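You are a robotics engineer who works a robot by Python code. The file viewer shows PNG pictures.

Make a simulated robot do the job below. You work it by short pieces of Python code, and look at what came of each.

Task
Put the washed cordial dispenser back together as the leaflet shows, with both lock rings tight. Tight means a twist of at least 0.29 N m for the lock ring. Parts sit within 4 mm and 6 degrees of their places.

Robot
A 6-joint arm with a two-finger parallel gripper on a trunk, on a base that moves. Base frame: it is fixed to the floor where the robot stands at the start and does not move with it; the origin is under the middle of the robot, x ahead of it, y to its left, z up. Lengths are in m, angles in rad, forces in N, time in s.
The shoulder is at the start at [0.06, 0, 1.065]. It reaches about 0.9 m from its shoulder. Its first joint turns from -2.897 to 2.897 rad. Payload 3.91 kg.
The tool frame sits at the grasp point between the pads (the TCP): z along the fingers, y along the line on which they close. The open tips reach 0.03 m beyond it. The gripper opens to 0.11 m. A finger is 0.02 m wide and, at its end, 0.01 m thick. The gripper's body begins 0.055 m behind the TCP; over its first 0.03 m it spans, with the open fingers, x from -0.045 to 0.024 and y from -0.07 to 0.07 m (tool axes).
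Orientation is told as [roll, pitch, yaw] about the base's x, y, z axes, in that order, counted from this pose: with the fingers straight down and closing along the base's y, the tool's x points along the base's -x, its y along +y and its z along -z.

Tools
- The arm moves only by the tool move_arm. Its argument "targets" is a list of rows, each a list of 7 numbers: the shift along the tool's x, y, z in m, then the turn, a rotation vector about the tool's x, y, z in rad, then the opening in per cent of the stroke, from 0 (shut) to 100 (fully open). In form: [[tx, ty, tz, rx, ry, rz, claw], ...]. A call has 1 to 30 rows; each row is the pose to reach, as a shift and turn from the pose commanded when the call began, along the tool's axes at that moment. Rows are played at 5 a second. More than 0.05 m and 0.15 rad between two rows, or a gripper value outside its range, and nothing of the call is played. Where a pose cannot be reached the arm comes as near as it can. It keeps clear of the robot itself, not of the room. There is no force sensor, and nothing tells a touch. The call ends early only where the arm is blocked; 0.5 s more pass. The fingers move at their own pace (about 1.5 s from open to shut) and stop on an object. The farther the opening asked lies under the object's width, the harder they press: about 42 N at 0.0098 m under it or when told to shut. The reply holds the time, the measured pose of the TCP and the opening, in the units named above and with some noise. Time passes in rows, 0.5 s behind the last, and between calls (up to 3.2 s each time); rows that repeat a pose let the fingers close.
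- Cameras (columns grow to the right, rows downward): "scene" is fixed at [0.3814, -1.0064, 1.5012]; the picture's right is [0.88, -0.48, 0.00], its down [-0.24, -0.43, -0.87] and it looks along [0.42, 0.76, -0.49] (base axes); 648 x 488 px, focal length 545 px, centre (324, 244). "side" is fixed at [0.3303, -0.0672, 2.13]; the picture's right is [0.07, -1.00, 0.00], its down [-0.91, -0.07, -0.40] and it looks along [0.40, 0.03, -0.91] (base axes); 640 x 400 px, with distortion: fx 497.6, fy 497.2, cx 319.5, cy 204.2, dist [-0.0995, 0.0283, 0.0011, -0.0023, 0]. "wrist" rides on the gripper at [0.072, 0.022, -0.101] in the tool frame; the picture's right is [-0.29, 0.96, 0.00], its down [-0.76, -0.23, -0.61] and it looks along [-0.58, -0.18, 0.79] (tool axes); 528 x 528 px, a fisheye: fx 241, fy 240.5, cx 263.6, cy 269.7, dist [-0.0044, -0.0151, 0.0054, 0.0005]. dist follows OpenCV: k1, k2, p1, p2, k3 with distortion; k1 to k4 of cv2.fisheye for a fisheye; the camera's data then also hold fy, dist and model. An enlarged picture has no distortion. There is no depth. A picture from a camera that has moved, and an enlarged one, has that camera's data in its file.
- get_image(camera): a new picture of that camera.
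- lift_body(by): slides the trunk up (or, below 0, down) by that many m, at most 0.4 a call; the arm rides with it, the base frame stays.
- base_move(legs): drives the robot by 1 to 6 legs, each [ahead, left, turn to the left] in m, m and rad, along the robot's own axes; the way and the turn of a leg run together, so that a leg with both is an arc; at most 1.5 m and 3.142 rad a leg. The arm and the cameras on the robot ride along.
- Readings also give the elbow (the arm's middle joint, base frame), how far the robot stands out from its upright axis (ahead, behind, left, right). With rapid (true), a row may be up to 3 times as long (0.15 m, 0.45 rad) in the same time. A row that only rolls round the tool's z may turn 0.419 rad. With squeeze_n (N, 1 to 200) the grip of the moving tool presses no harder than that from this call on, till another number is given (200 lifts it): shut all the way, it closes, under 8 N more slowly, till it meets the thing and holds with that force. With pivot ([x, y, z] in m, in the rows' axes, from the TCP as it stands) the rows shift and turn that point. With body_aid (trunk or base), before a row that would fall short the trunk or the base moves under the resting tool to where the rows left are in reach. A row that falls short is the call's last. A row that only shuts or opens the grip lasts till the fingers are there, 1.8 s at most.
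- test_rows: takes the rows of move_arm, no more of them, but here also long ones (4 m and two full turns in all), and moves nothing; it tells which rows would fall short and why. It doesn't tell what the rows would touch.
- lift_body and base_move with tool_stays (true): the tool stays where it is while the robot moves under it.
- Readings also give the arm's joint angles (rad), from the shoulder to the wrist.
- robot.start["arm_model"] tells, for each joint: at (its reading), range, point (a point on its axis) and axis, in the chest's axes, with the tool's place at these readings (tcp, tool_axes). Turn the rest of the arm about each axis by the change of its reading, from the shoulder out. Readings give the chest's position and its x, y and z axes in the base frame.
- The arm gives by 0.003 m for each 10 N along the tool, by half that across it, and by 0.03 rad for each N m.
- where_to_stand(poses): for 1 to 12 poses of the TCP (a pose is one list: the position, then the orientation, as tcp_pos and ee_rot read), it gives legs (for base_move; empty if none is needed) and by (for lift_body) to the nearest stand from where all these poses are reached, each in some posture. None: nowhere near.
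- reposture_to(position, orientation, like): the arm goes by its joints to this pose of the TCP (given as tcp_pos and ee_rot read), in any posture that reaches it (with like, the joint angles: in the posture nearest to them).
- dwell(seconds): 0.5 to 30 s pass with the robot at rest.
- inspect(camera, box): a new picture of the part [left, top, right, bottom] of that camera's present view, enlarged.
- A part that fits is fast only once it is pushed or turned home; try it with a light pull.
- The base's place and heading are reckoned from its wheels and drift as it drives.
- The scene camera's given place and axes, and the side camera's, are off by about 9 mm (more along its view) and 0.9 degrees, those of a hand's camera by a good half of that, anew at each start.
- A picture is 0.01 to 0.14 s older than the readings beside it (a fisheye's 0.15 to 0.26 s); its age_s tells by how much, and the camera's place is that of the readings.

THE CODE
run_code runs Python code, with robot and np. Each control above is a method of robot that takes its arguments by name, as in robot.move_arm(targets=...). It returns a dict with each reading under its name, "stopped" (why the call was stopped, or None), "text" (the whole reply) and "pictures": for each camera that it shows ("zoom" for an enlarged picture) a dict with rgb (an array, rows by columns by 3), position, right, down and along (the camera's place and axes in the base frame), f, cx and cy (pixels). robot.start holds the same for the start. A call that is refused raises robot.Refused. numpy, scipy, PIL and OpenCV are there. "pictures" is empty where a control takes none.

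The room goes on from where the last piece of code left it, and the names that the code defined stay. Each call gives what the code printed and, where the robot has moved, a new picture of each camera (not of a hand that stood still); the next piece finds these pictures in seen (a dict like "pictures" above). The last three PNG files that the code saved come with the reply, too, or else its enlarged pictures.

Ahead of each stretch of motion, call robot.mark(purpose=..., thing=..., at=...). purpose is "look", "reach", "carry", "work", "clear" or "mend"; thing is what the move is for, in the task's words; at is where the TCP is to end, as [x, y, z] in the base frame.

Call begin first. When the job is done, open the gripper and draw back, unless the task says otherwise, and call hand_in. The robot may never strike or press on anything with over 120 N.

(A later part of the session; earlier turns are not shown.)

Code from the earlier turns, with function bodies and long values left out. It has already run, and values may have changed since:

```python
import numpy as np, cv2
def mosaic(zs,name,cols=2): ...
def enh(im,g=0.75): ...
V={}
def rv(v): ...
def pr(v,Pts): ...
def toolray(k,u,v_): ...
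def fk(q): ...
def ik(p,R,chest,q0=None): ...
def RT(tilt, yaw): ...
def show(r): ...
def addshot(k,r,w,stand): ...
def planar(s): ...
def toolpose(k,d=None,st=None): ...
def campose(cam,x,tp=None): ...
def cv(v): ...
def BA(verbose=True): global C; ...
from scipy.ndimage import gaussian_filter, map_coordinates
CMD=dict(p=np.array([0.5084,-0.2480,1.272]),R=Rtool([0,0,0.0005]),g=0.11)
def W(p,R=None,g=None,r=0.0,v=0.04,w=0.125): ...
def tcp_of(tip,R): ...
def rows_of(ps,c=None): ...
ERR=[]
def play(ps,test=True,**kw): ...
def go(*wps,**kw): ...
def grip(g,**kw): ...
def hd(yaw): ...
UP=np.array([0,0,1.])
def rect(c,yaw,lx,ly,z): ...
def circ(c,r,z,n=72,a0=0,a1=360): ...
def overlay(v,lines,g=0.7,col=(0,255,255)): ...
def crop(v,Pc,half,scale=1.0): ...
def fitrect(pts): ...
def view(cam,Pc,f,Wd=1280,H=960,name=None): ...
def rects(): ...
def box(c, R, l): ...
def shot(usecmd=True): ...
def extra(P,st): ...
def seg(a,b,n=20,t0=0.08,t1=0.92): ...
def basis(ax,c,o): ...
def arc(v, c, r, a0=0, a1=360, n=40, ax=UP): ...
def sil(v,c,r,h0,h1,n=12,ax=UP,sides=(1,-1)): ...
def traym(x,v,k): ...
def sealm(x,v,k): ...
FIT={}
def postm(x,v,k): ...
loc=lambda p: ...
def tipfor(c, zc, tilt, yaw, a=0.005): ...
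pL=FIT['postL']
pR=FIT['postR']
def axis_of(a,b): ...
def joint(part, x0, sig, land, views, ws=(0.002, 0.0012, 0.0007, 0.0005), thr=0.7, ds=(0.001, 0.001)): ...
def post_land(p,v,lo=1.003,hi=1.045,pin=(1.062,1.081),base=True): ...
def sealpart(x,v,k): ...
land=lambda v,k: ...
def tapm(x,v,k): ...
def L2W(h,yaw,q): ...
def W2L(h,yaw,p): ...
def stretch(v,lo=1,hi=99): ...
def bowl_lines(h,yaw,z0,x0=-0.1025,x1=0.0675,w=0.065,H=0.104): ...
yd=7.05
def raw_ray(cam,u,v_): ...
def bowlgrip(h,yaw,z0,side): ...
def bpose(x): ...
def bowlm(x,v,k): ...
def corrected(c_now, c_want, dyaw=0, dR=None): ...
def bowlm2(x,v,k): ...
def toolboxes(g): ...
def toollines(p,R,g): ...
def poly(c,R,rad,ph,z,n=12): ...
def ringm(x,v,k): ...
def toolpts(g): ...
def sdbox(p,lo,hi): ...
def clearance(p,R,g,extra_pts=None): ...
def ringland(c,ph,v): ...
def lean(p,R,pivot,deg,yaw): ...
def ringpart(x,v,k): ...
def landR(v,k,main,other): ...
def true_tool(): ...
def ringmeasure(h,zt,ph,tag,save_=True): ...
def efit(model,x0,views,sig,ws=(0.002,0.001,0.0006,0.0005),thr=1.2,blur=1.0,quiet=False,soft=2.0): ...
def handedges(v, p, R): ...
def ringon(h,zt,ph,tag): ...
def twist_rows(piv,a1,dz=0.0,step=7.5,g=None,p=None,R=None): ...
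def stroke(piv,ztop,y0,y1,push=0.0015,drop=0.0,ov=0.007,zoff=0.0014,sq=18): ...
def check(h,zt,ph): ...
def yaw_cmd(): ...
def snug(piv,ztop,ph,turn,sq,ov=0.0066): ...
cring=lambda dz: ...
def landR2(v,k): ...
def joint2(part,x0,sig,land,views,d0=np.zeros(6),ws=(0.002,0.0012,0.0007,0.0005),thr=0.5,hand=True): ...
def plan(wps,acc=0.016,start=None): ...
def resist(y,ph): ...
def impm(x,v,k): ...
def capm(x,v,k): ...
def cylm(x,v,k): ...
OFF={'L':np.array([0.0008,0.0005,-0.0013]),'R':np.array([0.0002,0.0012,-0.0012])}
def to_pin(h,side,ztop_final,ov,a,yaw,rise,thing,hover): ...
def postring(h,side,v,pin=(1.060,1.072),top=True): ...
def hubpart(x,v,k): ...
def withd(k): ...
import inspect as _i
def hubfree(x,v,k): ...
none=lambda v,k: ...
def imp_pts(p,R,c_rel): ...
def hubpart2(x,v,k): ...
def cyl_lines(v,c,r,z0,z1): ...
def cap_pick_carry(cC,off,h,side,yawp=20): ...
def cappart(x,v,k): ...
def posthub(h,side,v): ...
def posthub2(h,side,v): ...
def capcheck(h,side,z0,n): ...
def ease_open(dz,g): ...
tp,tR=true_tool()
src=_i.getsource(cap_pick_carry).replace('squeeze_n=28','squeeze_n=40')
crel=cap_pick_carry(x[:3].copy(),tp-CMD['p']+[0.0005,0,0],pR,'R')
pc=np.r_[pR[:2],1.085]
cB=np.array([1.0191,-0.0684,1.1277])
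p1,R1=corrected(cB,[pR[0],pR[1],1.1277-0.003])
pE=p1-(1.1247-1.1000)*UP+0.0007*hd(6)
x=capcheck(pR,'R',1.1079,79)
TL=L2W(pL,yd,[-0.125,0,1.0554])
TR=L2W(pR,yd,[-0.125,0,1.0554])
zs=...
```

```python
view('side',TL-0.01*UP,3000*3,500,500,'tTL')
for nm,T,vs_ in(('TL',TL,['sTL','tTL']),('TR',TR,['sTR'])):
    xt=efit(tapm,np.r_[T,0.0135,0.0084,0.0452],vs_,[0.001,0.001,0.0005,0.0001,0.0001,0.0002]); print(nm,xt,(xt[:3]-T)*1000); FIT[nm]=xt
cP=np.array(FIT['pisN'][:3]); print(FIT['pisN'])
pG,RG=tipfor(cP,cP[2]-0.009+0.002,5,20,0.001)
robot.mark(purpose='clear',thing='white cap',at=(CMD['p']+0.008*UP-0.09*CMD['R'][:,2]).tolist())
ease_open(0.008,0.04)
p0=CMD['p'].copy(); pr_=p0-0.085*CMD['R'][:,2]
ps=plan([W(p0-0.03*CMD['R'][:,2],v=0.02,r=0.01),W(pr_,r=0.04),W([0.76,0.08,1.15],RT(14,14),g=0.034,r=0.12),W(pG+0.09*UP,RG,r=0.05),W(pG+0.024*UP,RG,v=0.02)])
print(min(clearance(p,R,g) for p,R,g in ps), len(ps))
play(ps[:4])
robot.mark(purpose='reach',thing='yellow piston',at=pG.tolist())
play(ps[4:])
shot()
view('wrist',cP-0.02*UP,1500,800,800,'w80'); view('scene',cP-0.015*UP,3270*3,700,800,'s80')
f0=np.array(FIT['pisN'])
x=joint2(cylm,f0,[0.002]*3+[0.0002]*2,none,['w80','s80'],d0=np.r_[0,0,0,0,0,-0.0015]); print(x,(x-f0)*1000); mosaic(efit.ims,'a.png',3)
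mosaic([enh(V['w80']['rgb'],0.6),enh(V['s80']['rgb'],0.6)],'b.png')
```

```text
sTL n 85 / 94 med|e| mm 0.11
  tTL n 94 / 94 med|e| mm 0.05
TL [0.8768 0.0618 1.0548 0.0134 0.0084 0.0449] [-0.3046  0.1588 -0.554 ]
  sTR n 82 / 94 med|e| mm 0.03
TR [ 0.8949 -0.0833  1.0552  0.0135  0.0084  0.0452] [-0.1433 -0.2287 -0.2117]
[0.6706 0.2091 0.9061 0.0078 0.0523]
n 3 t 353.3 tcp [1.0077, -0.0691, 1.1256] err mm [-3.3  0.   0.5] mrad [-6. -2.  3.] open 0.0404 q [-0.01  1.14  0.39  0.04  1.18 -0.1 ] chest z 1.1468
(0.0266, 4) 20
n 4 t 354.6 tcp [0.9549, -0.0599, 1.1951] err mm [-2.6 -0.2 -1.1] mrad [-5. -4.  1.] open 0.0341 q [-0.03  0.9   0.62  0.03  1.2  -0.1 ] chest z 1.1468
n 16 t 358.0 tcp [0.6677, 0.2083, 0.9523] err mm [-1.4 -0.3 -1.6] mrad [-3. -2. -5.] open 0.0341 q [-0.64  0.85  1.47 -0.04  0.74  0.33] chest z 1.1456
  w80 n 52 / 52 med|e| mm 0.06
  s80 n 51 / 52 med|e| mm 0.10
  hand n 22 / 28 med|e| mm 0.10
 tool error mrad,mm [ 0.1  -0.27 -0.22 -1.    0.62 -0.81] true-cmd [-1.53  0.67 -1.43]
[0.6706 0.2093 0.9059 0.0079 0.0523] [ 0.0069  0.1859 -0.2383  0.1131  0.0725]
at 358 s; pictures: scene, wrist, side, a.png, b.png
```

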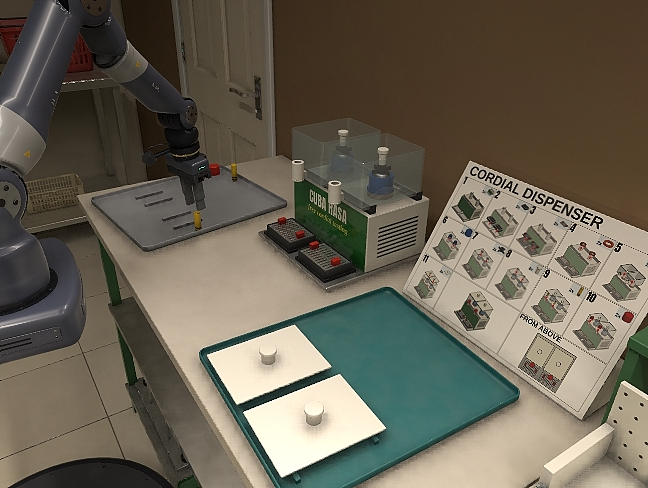

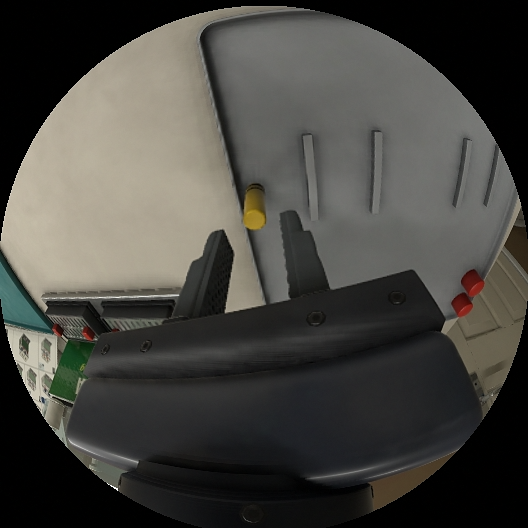

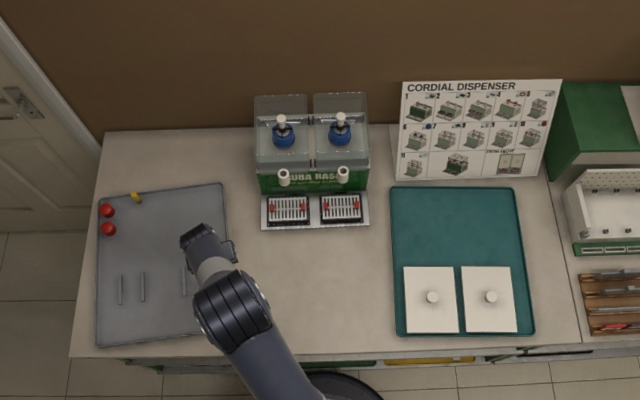

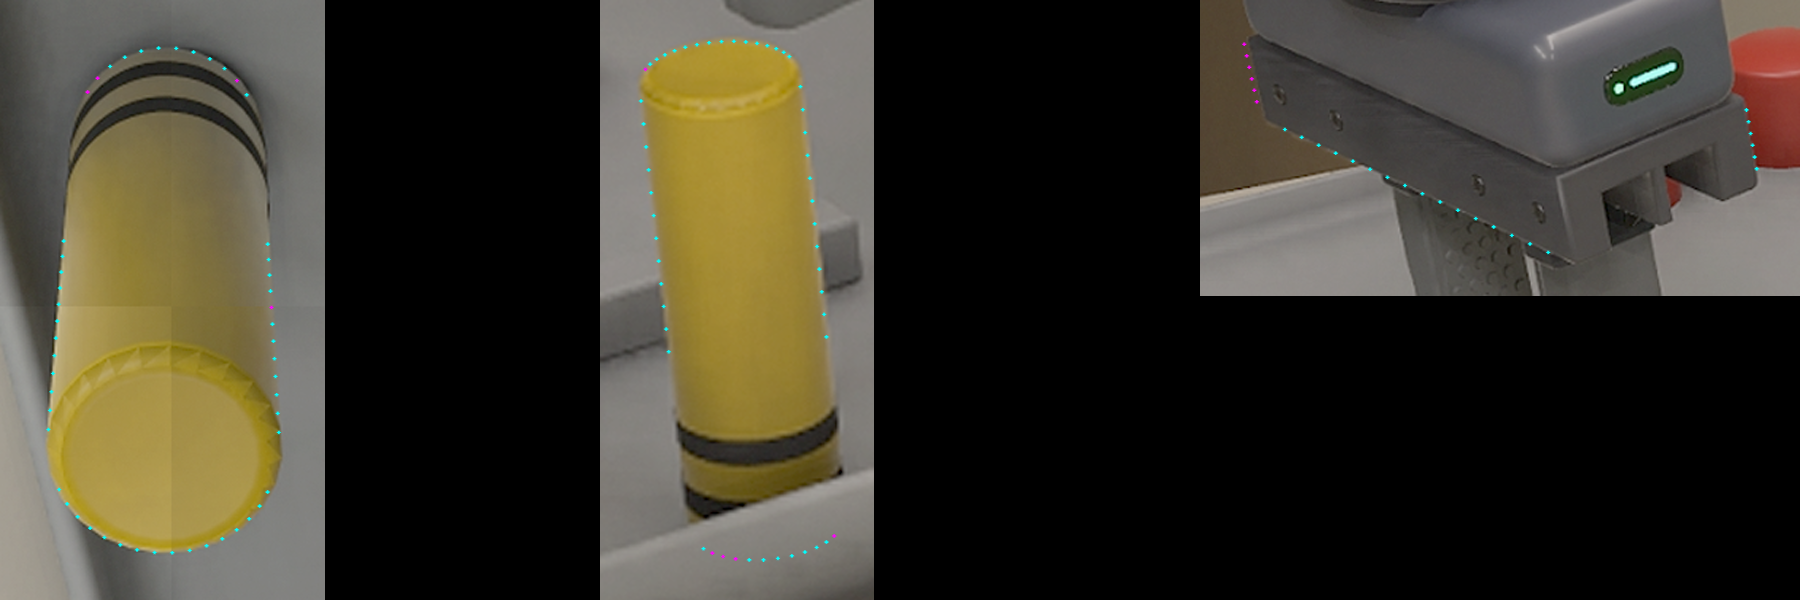

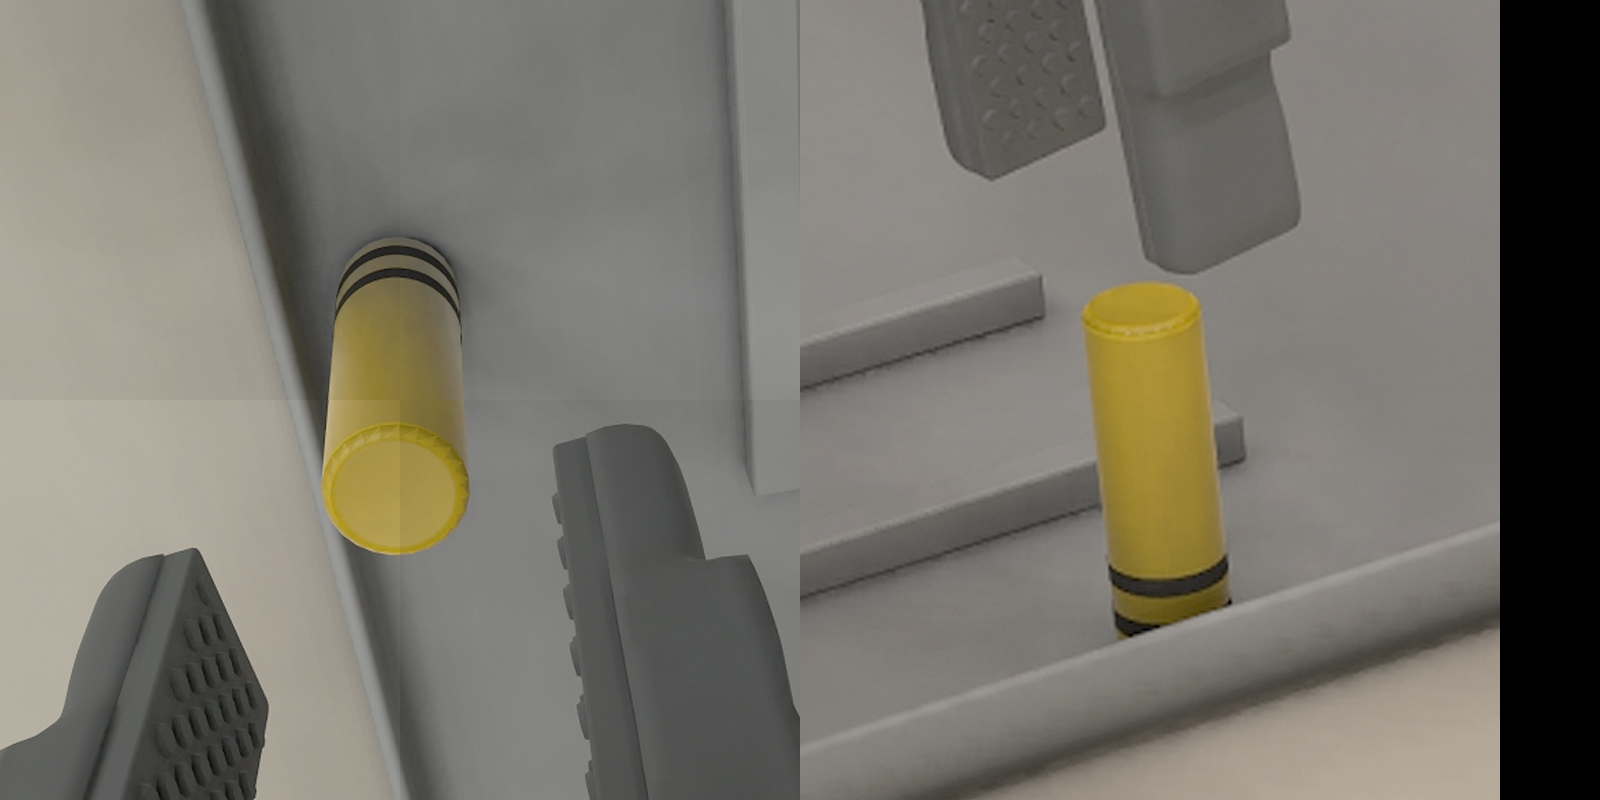

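```python
HP=0.053
def pis_pick_carry(cP,off,T,offT,tilt,yawp,yawT,via):
    pG,RG=tipfor(cP,cP[2]-0.009,tilt,yawp,0.001); ptrue=pG.copy(); pG=pG-off
    robot.mark(purpose='reach',thing='yellow piston',at=pG.tolist())
    go(W(pG,RG,v=0.012)); r=grip(0,squeeze_n=40)
    assert 0.012<r['opening']<0.018
    crel=RG.T@(cP-ptrue)
    pD,RD=tipfor(T,1.0662-0.009,tilt,yawT,0.001); pD-=offT
    robot.mark(purpose='carry',thing='yellow piston',at=pD.tolist())
    p0=CMD['p'].copy(); zc=pD[2]+0.075
    ps=plan([W(p0+0.03*UP,v=0.02,r=0.005),W(via(p0),r=0.1),W([*(pD-0.10*hd(yawT-25))[:2],zc-0.005],RT(tilt,yawT+4),r=0.07),W([*(pD-0.004*hd(yawT))[:2],zc],RD,r=0.02,v=0.03),W(pD+0.048*UP,RD,v=0.012)])
    def pts(p,R): c=p+R@crel; return circ(c,0.008,c[2]-HP,12)
    cl=min(clearance(p,R,0.016,pts(p,R)) for p,R,g in ps); print(cl,len(ps)); assert cl[0]>0.008
    for p,R,g in ps:
        c=p+R@crel-HP*UP
        for Tq in(TL,TR): assert np.linalg.norm(c[:2]-Tq[:2])>0.04 or c[2]>1.058,(c,Tq)
    play(ps); shot(); return crel
def pistap(x,v,k):
    c=x[:3]; ax=axis_of(x[3],x[4]); r=0.0079; t=np.array([x[5],x[6],x[7]]); ro=0.0135; ri=0.0084
    if v['cam']=='wrist': return np.concatenate([sil(v,c,r,-0.047,-0.018,14,ax),arc(v,c-0.0008*ax,r-0.0003,130,230,10,ax),arc(v,c-(HP-0.0007)*ax,r,-70,70,14,ax),arc(v,t,ri,-70,70,14),arc(v,t,ro,-110,110,24),sil(v,t,ro,-0.02,-0.003,8)])
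    return np.concatenate([sil(v,c,r,-0.049,-0.014,16,ax),arc(v,c-(HP-0.0003)*ax,r-0.0005,-55,55,12,ax),sil(v,t,ro,-0.035,-0.004,12),arc(v,t,ri,-110,110,16),arc(v,t,ro,100,135,5),arc(v,t,ro,225,260,5),arc(v,t-0.0452*UP,ro-0.0005,-50,50,10)])
def pisfit(T,c0,n,d0,ws=(0.003,0.002,0.0012,0.0007,0.0005)):
    view('wrist',T+0.012*UP,1700,800,800,'w%d'%n); view('scene',T+0.012*UP,3270*2.6,600,900,'s%d'%n)
    x=joint2(pistap,np.r_[c0,0,0,T],[0.002,0.002,0.002,0.03,0.03,0.0004,0.0004,0.0004],none,['w%d'%n,'s%d'%n],d0=np.r_[0,0,0,d0],ws=ws)
    b=x[:3]-HP*axis_of(x[3],x[4]); print(x,'bottom-tap mm',(b-x[5:8])*1000); mosaic(efit.ims,'a.png',3)
    mosaic([enh(V['w%d'%n]['rgb'],0.7),enh(V['s%d'%n]['rgb'],0.7)],'b.png'); return x
TR=FIT['TR'][:3].copy(); TL=FIT['TL'][:3].copy(); TL[2]=1.0551
tp,tR=true_tool()
crel=pis_pick_carry(x[:3].copy(),tp-CMD['p'],TR,np.array([-0.0005,0.0005,-0.001]),5,20,6,lambda p0:np.array([0.70,0.15,1.08]))
x=pisfit(TR,CMD['p']+[-0.0005,0.0005,-0.001]+CMD['R']@crel,81,[0,0.0005,-0.001])
```

```text
n 4 t 359.1 tcp [0.6701, 0.209, 0.9287] err mm [-0.5  0.9 -0.4] mrad [-3. -2. -5.] open 0.0341 q [-0.64  0.9   1.47 -0.04  0.69  0.33] chest z 1.1456
n 1 t 359.9 tcp [0.669, 0.2081, 0.9273] err mm [-1.6  0.  -1.8] mrad [-4. -2. -6.] open 0.0141 q [-0.64  0.91  1.46 -0.04  0.69  0.33] chest z 1.1456
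(0.0104, 0) 19
n 19 t 363.9 tcp [0.8944, -0.0841, 1.1373] err mm [ 0.6 -0.1  0.3] mrad [-1.  1.  3.] open 0.014 q [ 0.    0.93  0.69  0.01  1.44 -0.11] chest z 1.1473
  w81 n 106 / 106 med|e| mm 0.13
  s81 n 102 / 104 med|e| mm 0.10
  hand n 27 / 28 med|e| mm 0.14
 tool error mrad,mm [ 0.03 -0.46  0.06  0.26 -0.56 -0.57] true-cmd [ 0.43 -0.51 -0.68]
[ 0.8946 -0.0842  1.1158  0.0117 -0.0098  0.895  -0.0832  1.0551] bottom-tap mm [-1.0357 -0.4901  7.6518]
at 364 s; pictures: scene, wrist, side, a.png, b.png
```

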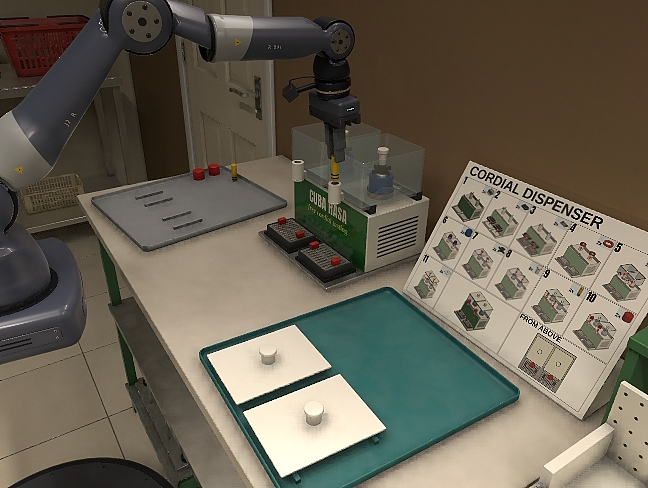

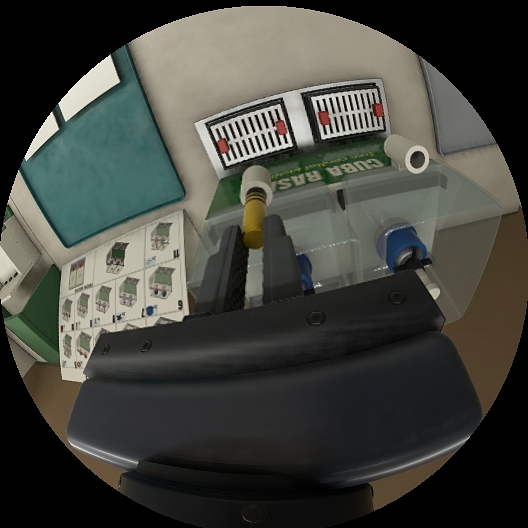

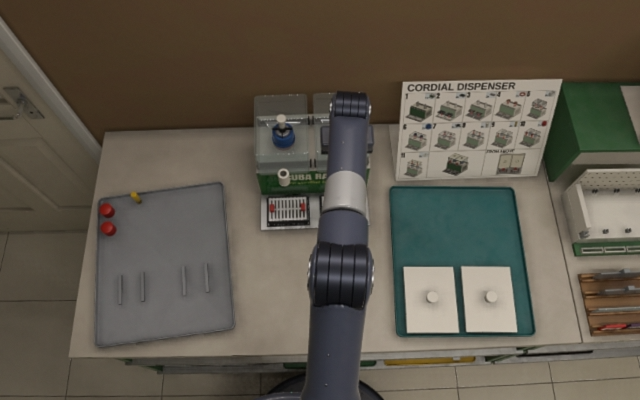

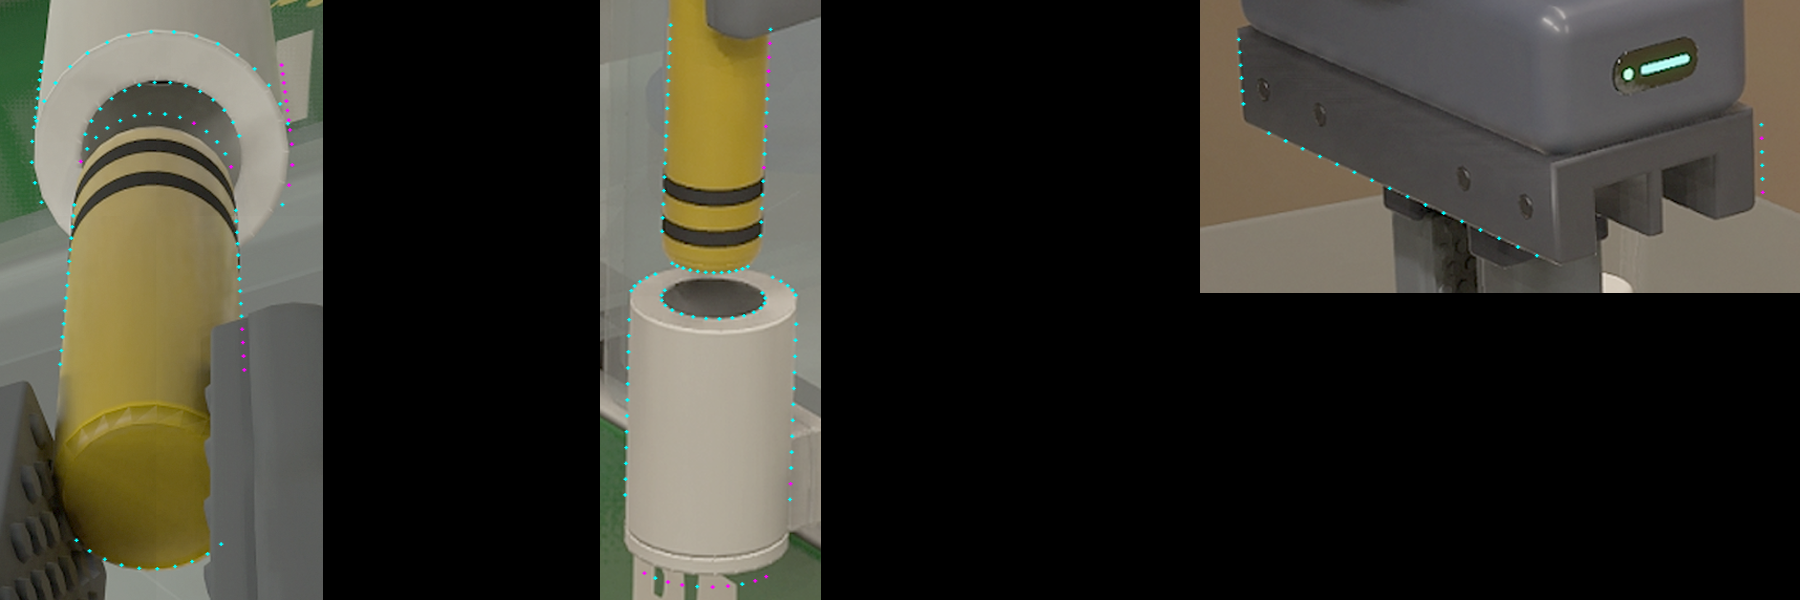

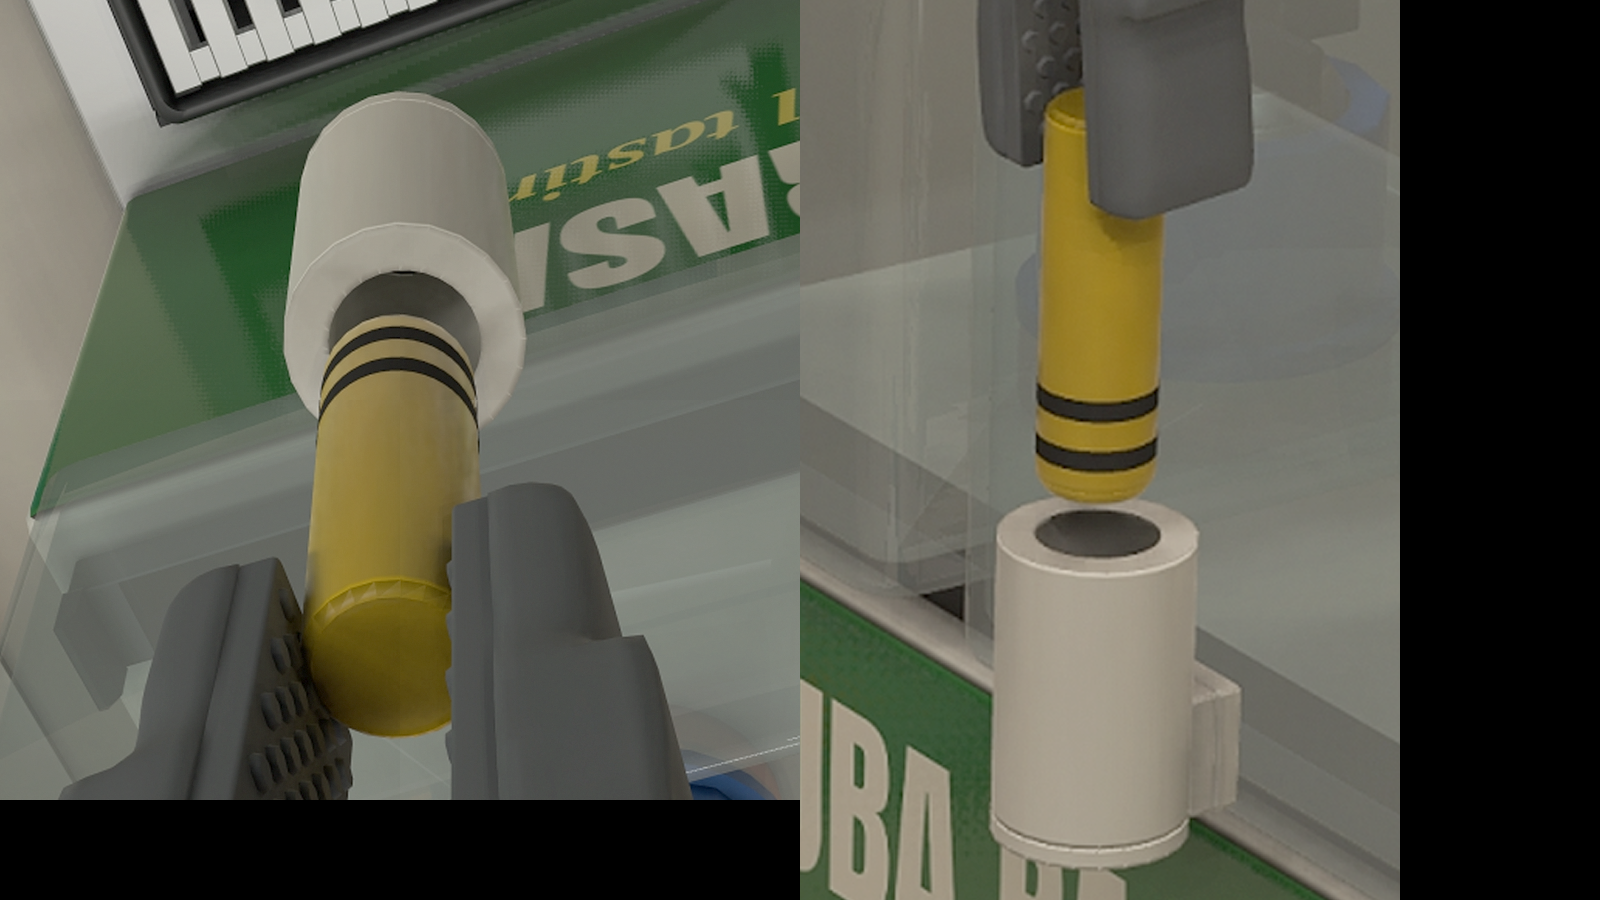

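```python
def pistap(x,v,k):
    c=x[:3]; ax=axis_of(x[3],x[4]); r=0.0079; t=np.array([x[5],x[6],x[7]]); ro=0.0134; ri=0.0084
    bands=lambda a:[arc(v,c-h*ax,r,-a,a,8,ax) for h in BANDS]
    if v['cam']=='wrist': return np.concatenate([sil(v,c,r,-0.044,-0.026,14,ax),arc(v,c-0.0008*ax,r-0.0003,140,220,8,ax),arc(v,t,ri,-70,70,14),arc(v,t,ro,-110,110,24)]+bands(55))
    return np.concatenate([sil(v,c,r,-0.049,-0.018,18,ax),sil(v,t,ro,-0.035,-0.004,12),arc(v,t,ri,-110,110,16),arc(v,t,ro,100,135,5),arc(v,t,ro,225,260,5)]+bands(55))
# band heights from the piston as it stood on the tray
vv=cv(V['s80']); c0=np.array([0.6706,0.2093,0.9059]); hs=np.linspace(0.035,0.050,151); prof=[]
for h in hs:
    q=pr(vv,arc(vv,c0-h*UP,0.0079,-55,-25,8)[:,0])-0.5; prof.append(map_coordinates(vv['rgb'][...,0].astype(float),[q[:,1],q[:,0]],order=1).mean())
g=np.gradient(gaussian_filter(np.array(prof),2)); from scipy.signal import find_peaks
pk=find_peaks(np.abs(g),height=1.5)[0]; print(hs[pk],g[pk])
vv=withd('w81'); 
def bandm(y,v,k): return np.concatenate([arc(v,c0-h*UP,0.0079,-55,55,10) for h in y])
BANDS=list(hs[pk][:3]); print(BANDS)
x=pisfit(TR,x[:3],81,joint.d[3:],ws=(0.0008,0.0006,0.0005))
```

```text
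[0.0384 0.0414 0.0454 0.0475 0.0483] [-9.7211  7.3192 -6.8758  4.1937  4.3534]
[np.float64(0.038400000000000004), np.float64(0.041400000000000006), np.float64(0.0454)]
  w81 n 97 / 98 med|e| mm 0.10
  s81 n 110 / 110 med|e| mm 0.07
  hand n 26 / 28 med|e| mm 0.06
 tool error mrad,mm [ 0.2   0.3  -0.09  0.07 -0.53 -0.6 ] true-cmd [ 0.24 -0.49 -0.72]
[ 0.8941 -0.0843  1.1159 -0.0039 -0.0109  0.8949 -0.0833  1.0552] bottom-tap mm [-0.5399 -0.4028  7.7139]
at 364 s; pictures: a.png, b.png
```

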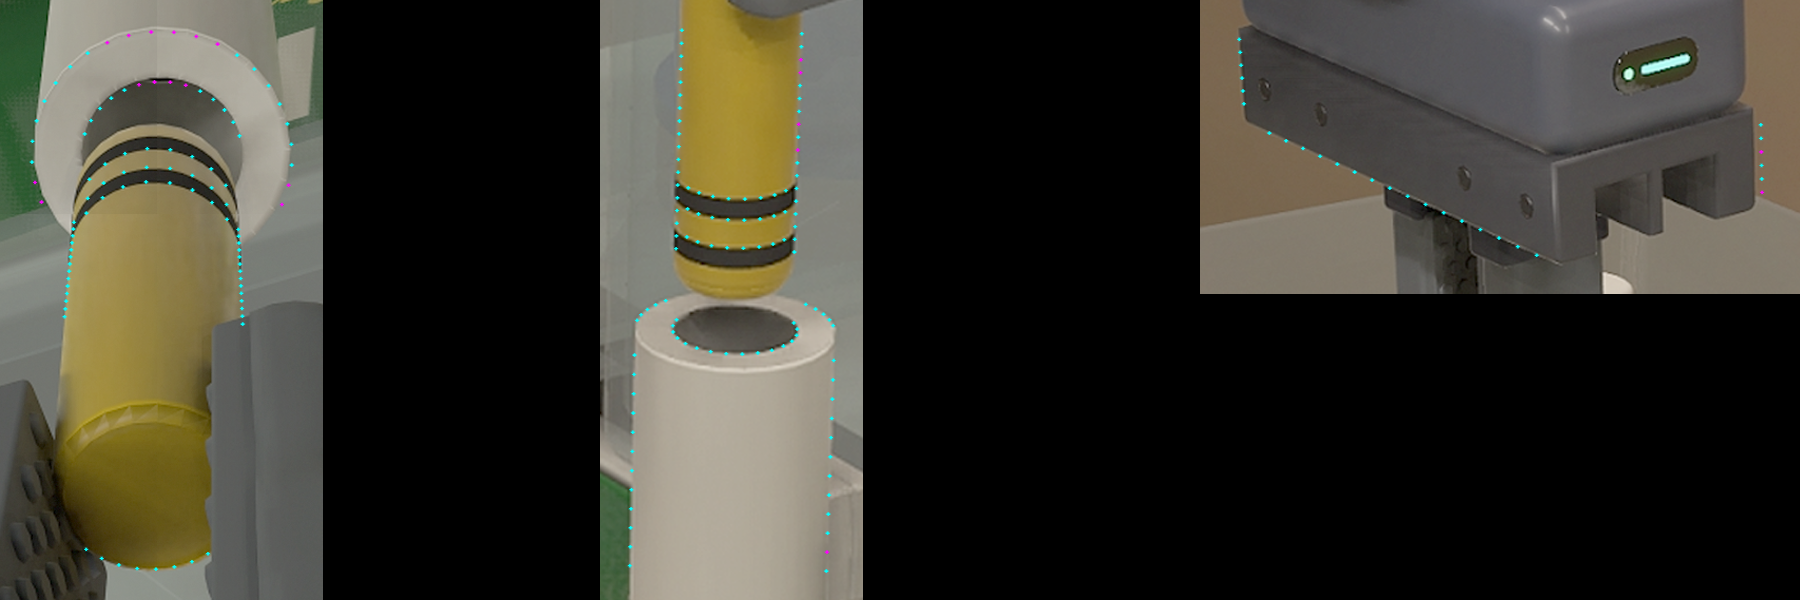

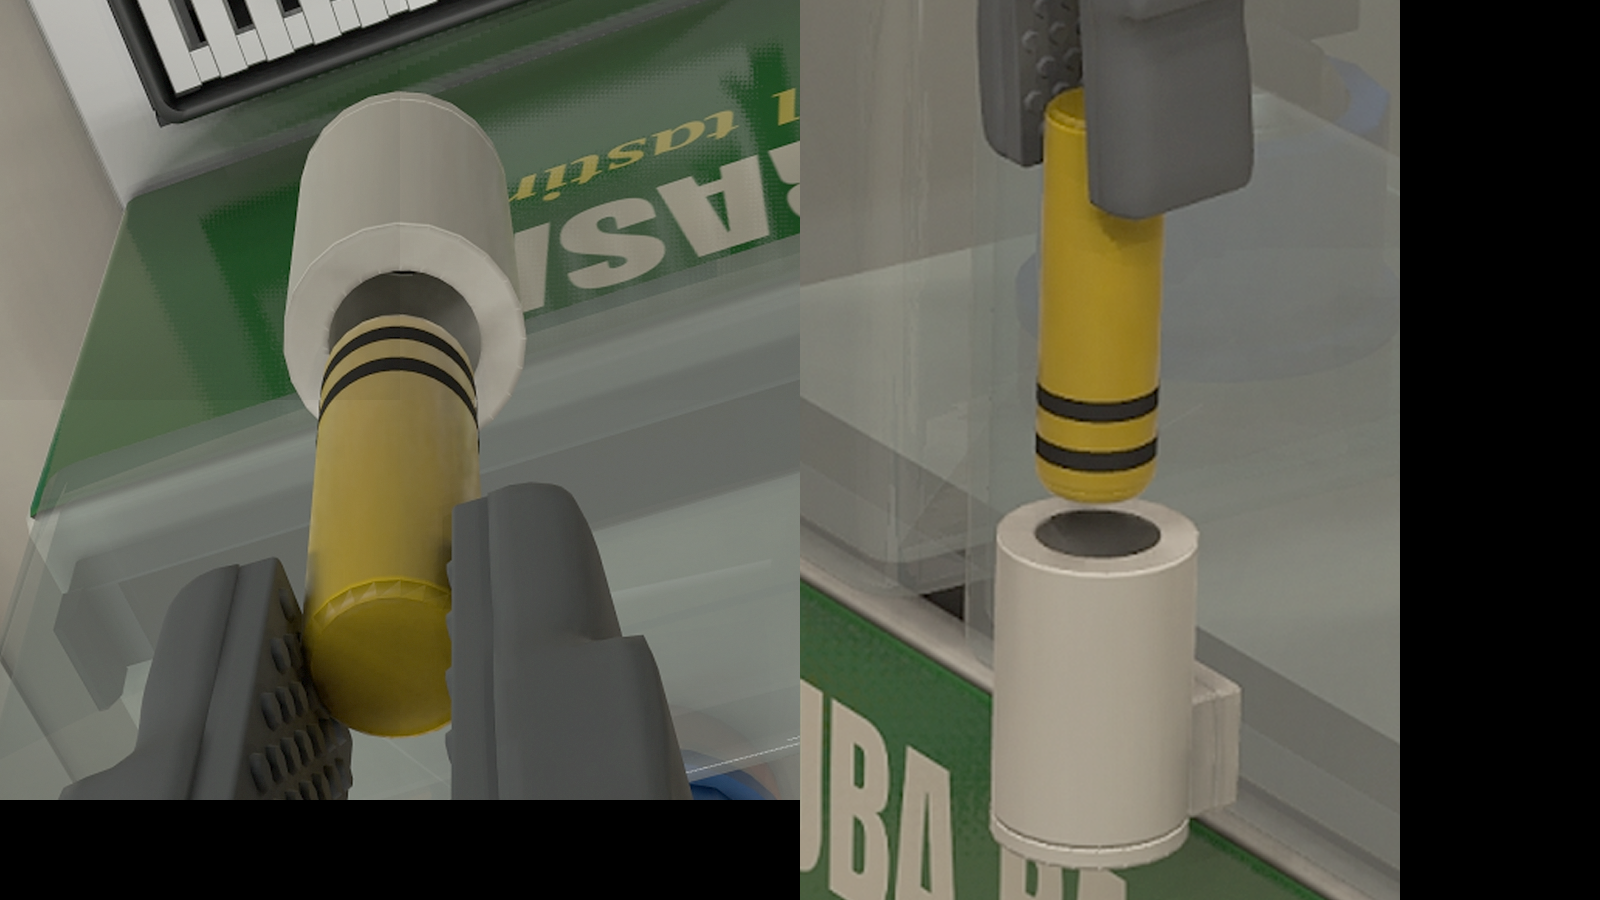

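```python
def straighten(x):
    ax=axis_of(x[3],x[4]); return rv(np.cross(ax,UP))
b=x[:3]-HP*axis_of(x[3],x[4])
p1,R1=corrected(b,np.r_[x[5:7],b[2]-0.003],0,straighten(x)); zb=b[2]-0.003
pE=p1-(zb-(1.0552-0.041))*UP
robot.mark(purpose='carry',thing='yellow piston',at=pE.tolist())
print(clearance(pE-0.008*UP,R1,0.03))
go(W(p1,R1,v=0.003),W(p1-(zb-1.0552+0.008)*UP,v=0.004))
if ERR[-1][2]<2.0: go(W(pE+0.012*UP,v=0.007))
def pistop(x,v,k):
    c=x[:3]; ax=axis_of(x[3],x[4]); r=0.0079; t=np.array([x[5],x[6],x[7]]); ro=0.0134; ri=0.0084
    if v['cam']=='wrist': return np.concatenate([arc(v,c-0.0008*ax,r-0.0003,140,220,8,ax),arc(v,c-0.0014*ax,r,-60,60,10,ax),arc(v,t,ro,-70,70,20)])
    return np.concatenate([sil(v,c,r,-0.009,-0.002,6,ax,(-1,)),arc(v,c-0.0014*ax,r,-85,-45,6,ax),arc(v,c-0.0006*ax,r-0.0005,200,265,6,ax),sil(v,t,ro,-0.035,-0.004,12),arc(v,t,ro,-60,60,12)])
def pischeck(T,z0,n):
    shot(); view('wrist',T+0.008*UP,1500,800,800,'w%d'%n); view('scene',T+0.0*UP,3270*2.6,600,800,'s%d'%n)
    x=joint2(pistop,np.r_[T[:2],z0,0,0,T],[0.0007,0.0007,0.003,0.005,0.005,0.0004,0.0004,0.0006],none,['w%d'%n,'s%d'%n],d0=np.r_[0,0,0,0,0,0],ws=(0.003,0.002,0.0012,0.0007,0.0005))
    print(x,'proud mm',(x[2]-x[7])*1000,'in hand',true_tool()[1].T@(x[:3]-true_tool()[0])); mosaic(efit.ims,'a.png',3)
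    mosaic([enh(V['w%d'%n]['rgb'],0.7),enh(V['s%d'%n]['rgb'],0.7)],'b.png'); return x
zexp=zb+HP+(CMD['p'][2]-p1[2]); print('expected top',zexp)
x2=pischeck(TR,zexp+max(0,ERR[-1][2]/1000),82)
```

```text
(0.0095, 0)
n 6 t 365.2 tcp [0.8942, -0.0825, 1.1215] err mm [-0.4  0.3  0.3] mrad [2. 1. 3.] open 0.0146 q [-0.    0.94  0.71  0.    1.41 -0.1 ] chest z 1.1473
n 5 t 366.5 tcp [0.8946, -0.0829, 1.1002] err mm [-0.  -0.1 -0. ] mrad [2. 1. 3.] open 0.0146 q [-0.    0.96  0.75  0.    1.35 -0.1 ] chest z 1.1473
expected top 1.0792
  w82 n 37 / 38 med|e| mm 0.14
  s82 n 53 / 54 med|e| mm 0.06
  hand n 25 / 28 med|e| mm 0.07
 tool error mrad,mm [ 0.05 -0.47 -0.03  0.79 -0.68 -0.56] true-cmd [ 0.68 -0.8  -0.5 ]
[ 0.8954 -0.0831  1.0791  0.0001  0.0006  0.8948 -0.0834  1.0553] proud mm 23.773515018324034 in hand [0.0015 0.0006 0.0206]
at 367 s; pictures: scene, wrist, side, a.png, b.png
```

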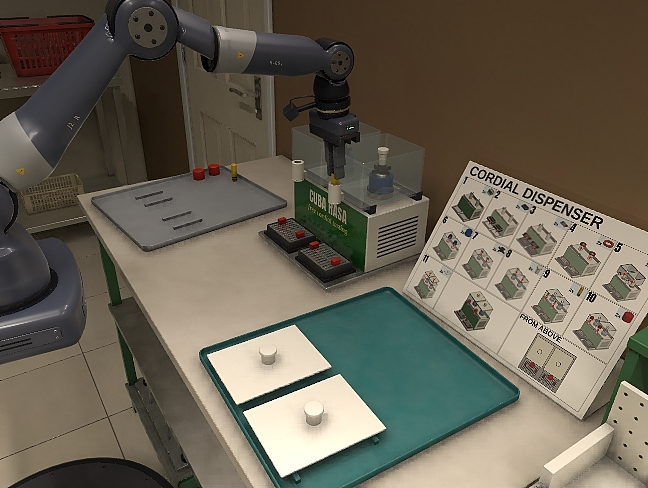

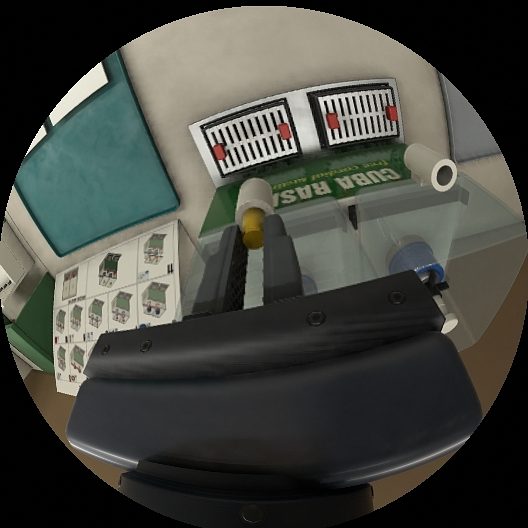

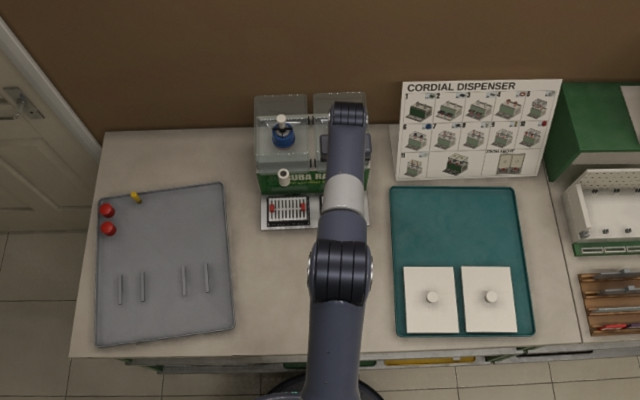

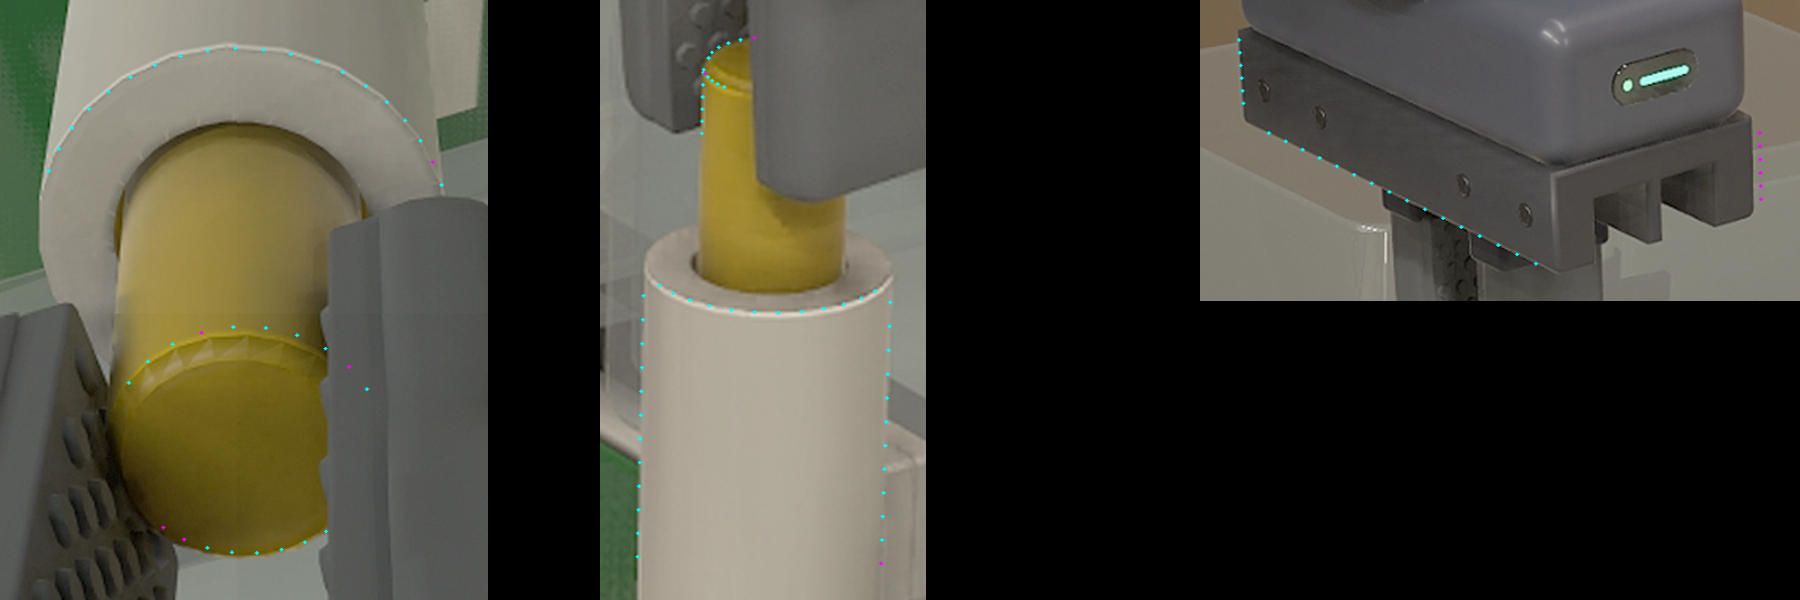

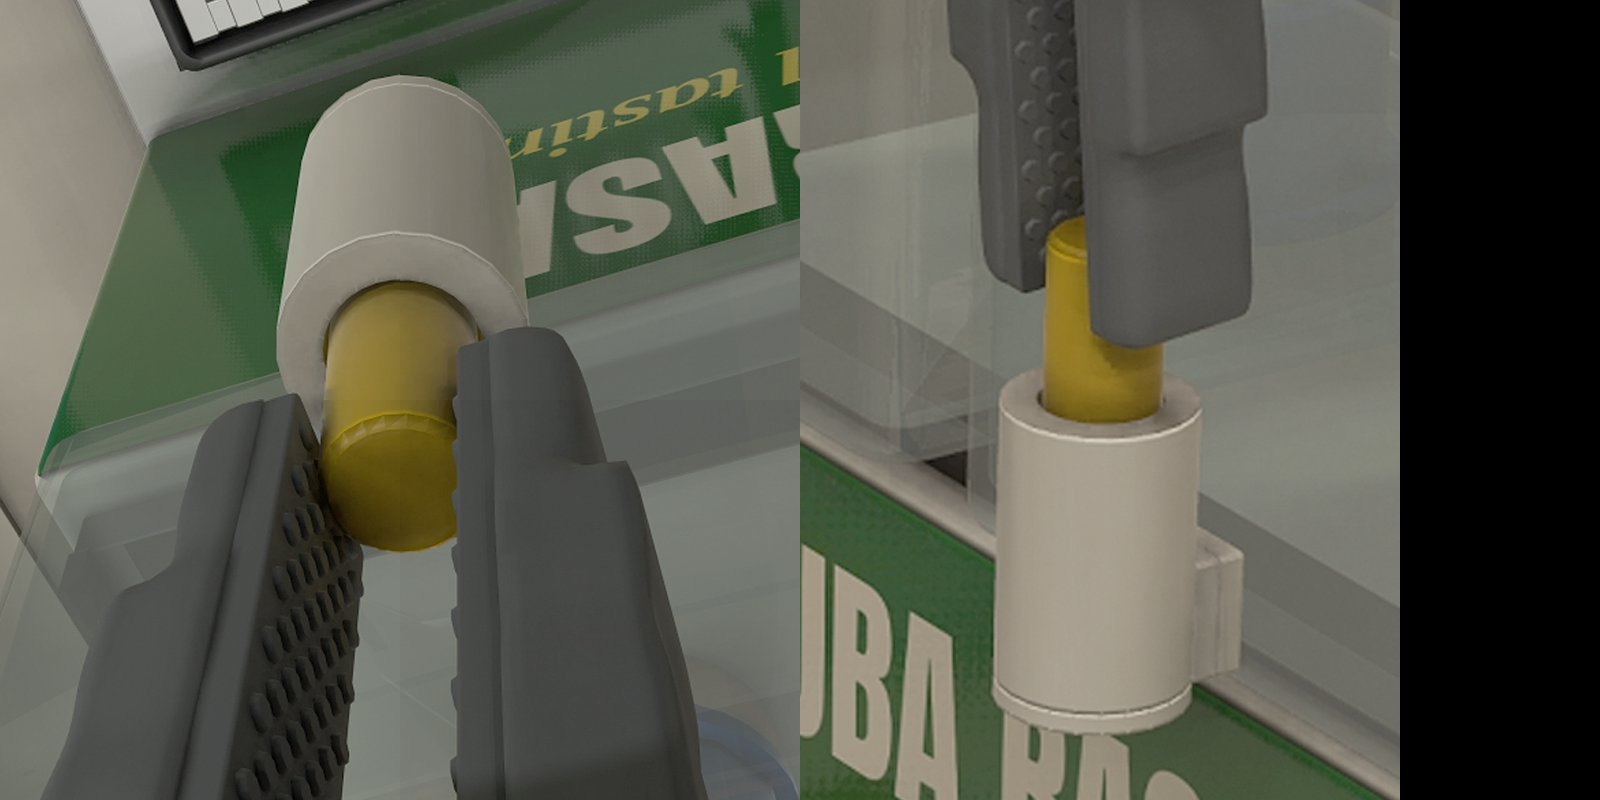

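```python
pE2=CMD['p']-0.0155*UP-0.0002*hd(6)
robot.mark(purpose='work',thing='yellow piston',at=pE2.tolist())
go(W(pE2,v=0.004))
x2=pischeck(TR,1.0637+max(0,ERR[-1][2]/1000),83)
```

```text
n 5 t 367.7 tcp [0.8941, -0.0821, 1.0899] err mm [-0.3  0.7  5.2] mrad [4. 2. 4.] open 0.0146 q [-0.    0.97  0.77  0.    1.33 -0.1 ] chest z 1.1462
  w83 n 35 / 38 med|e| mm 0.05
  s83 n 54 / 54 med|e| mm 0.06
  hand n 22 / 28 med|e| mm 0.07
 tool error mrad,mm [ 0.05 -0.32 -0.21 -0.3  -0.37  2.66] true-cmd [-0.44 -0.12  4.84]
[ 0.8947 -0.0831  1.0685  0.0015  0.0002  0.895  -0.0832  1.0553] proud mm 13.235786466694544 in hand [ 0.001  -0.0001  0.021 ]
at 368 s; pictures: scene, wrist, side, a.png, b.png
```

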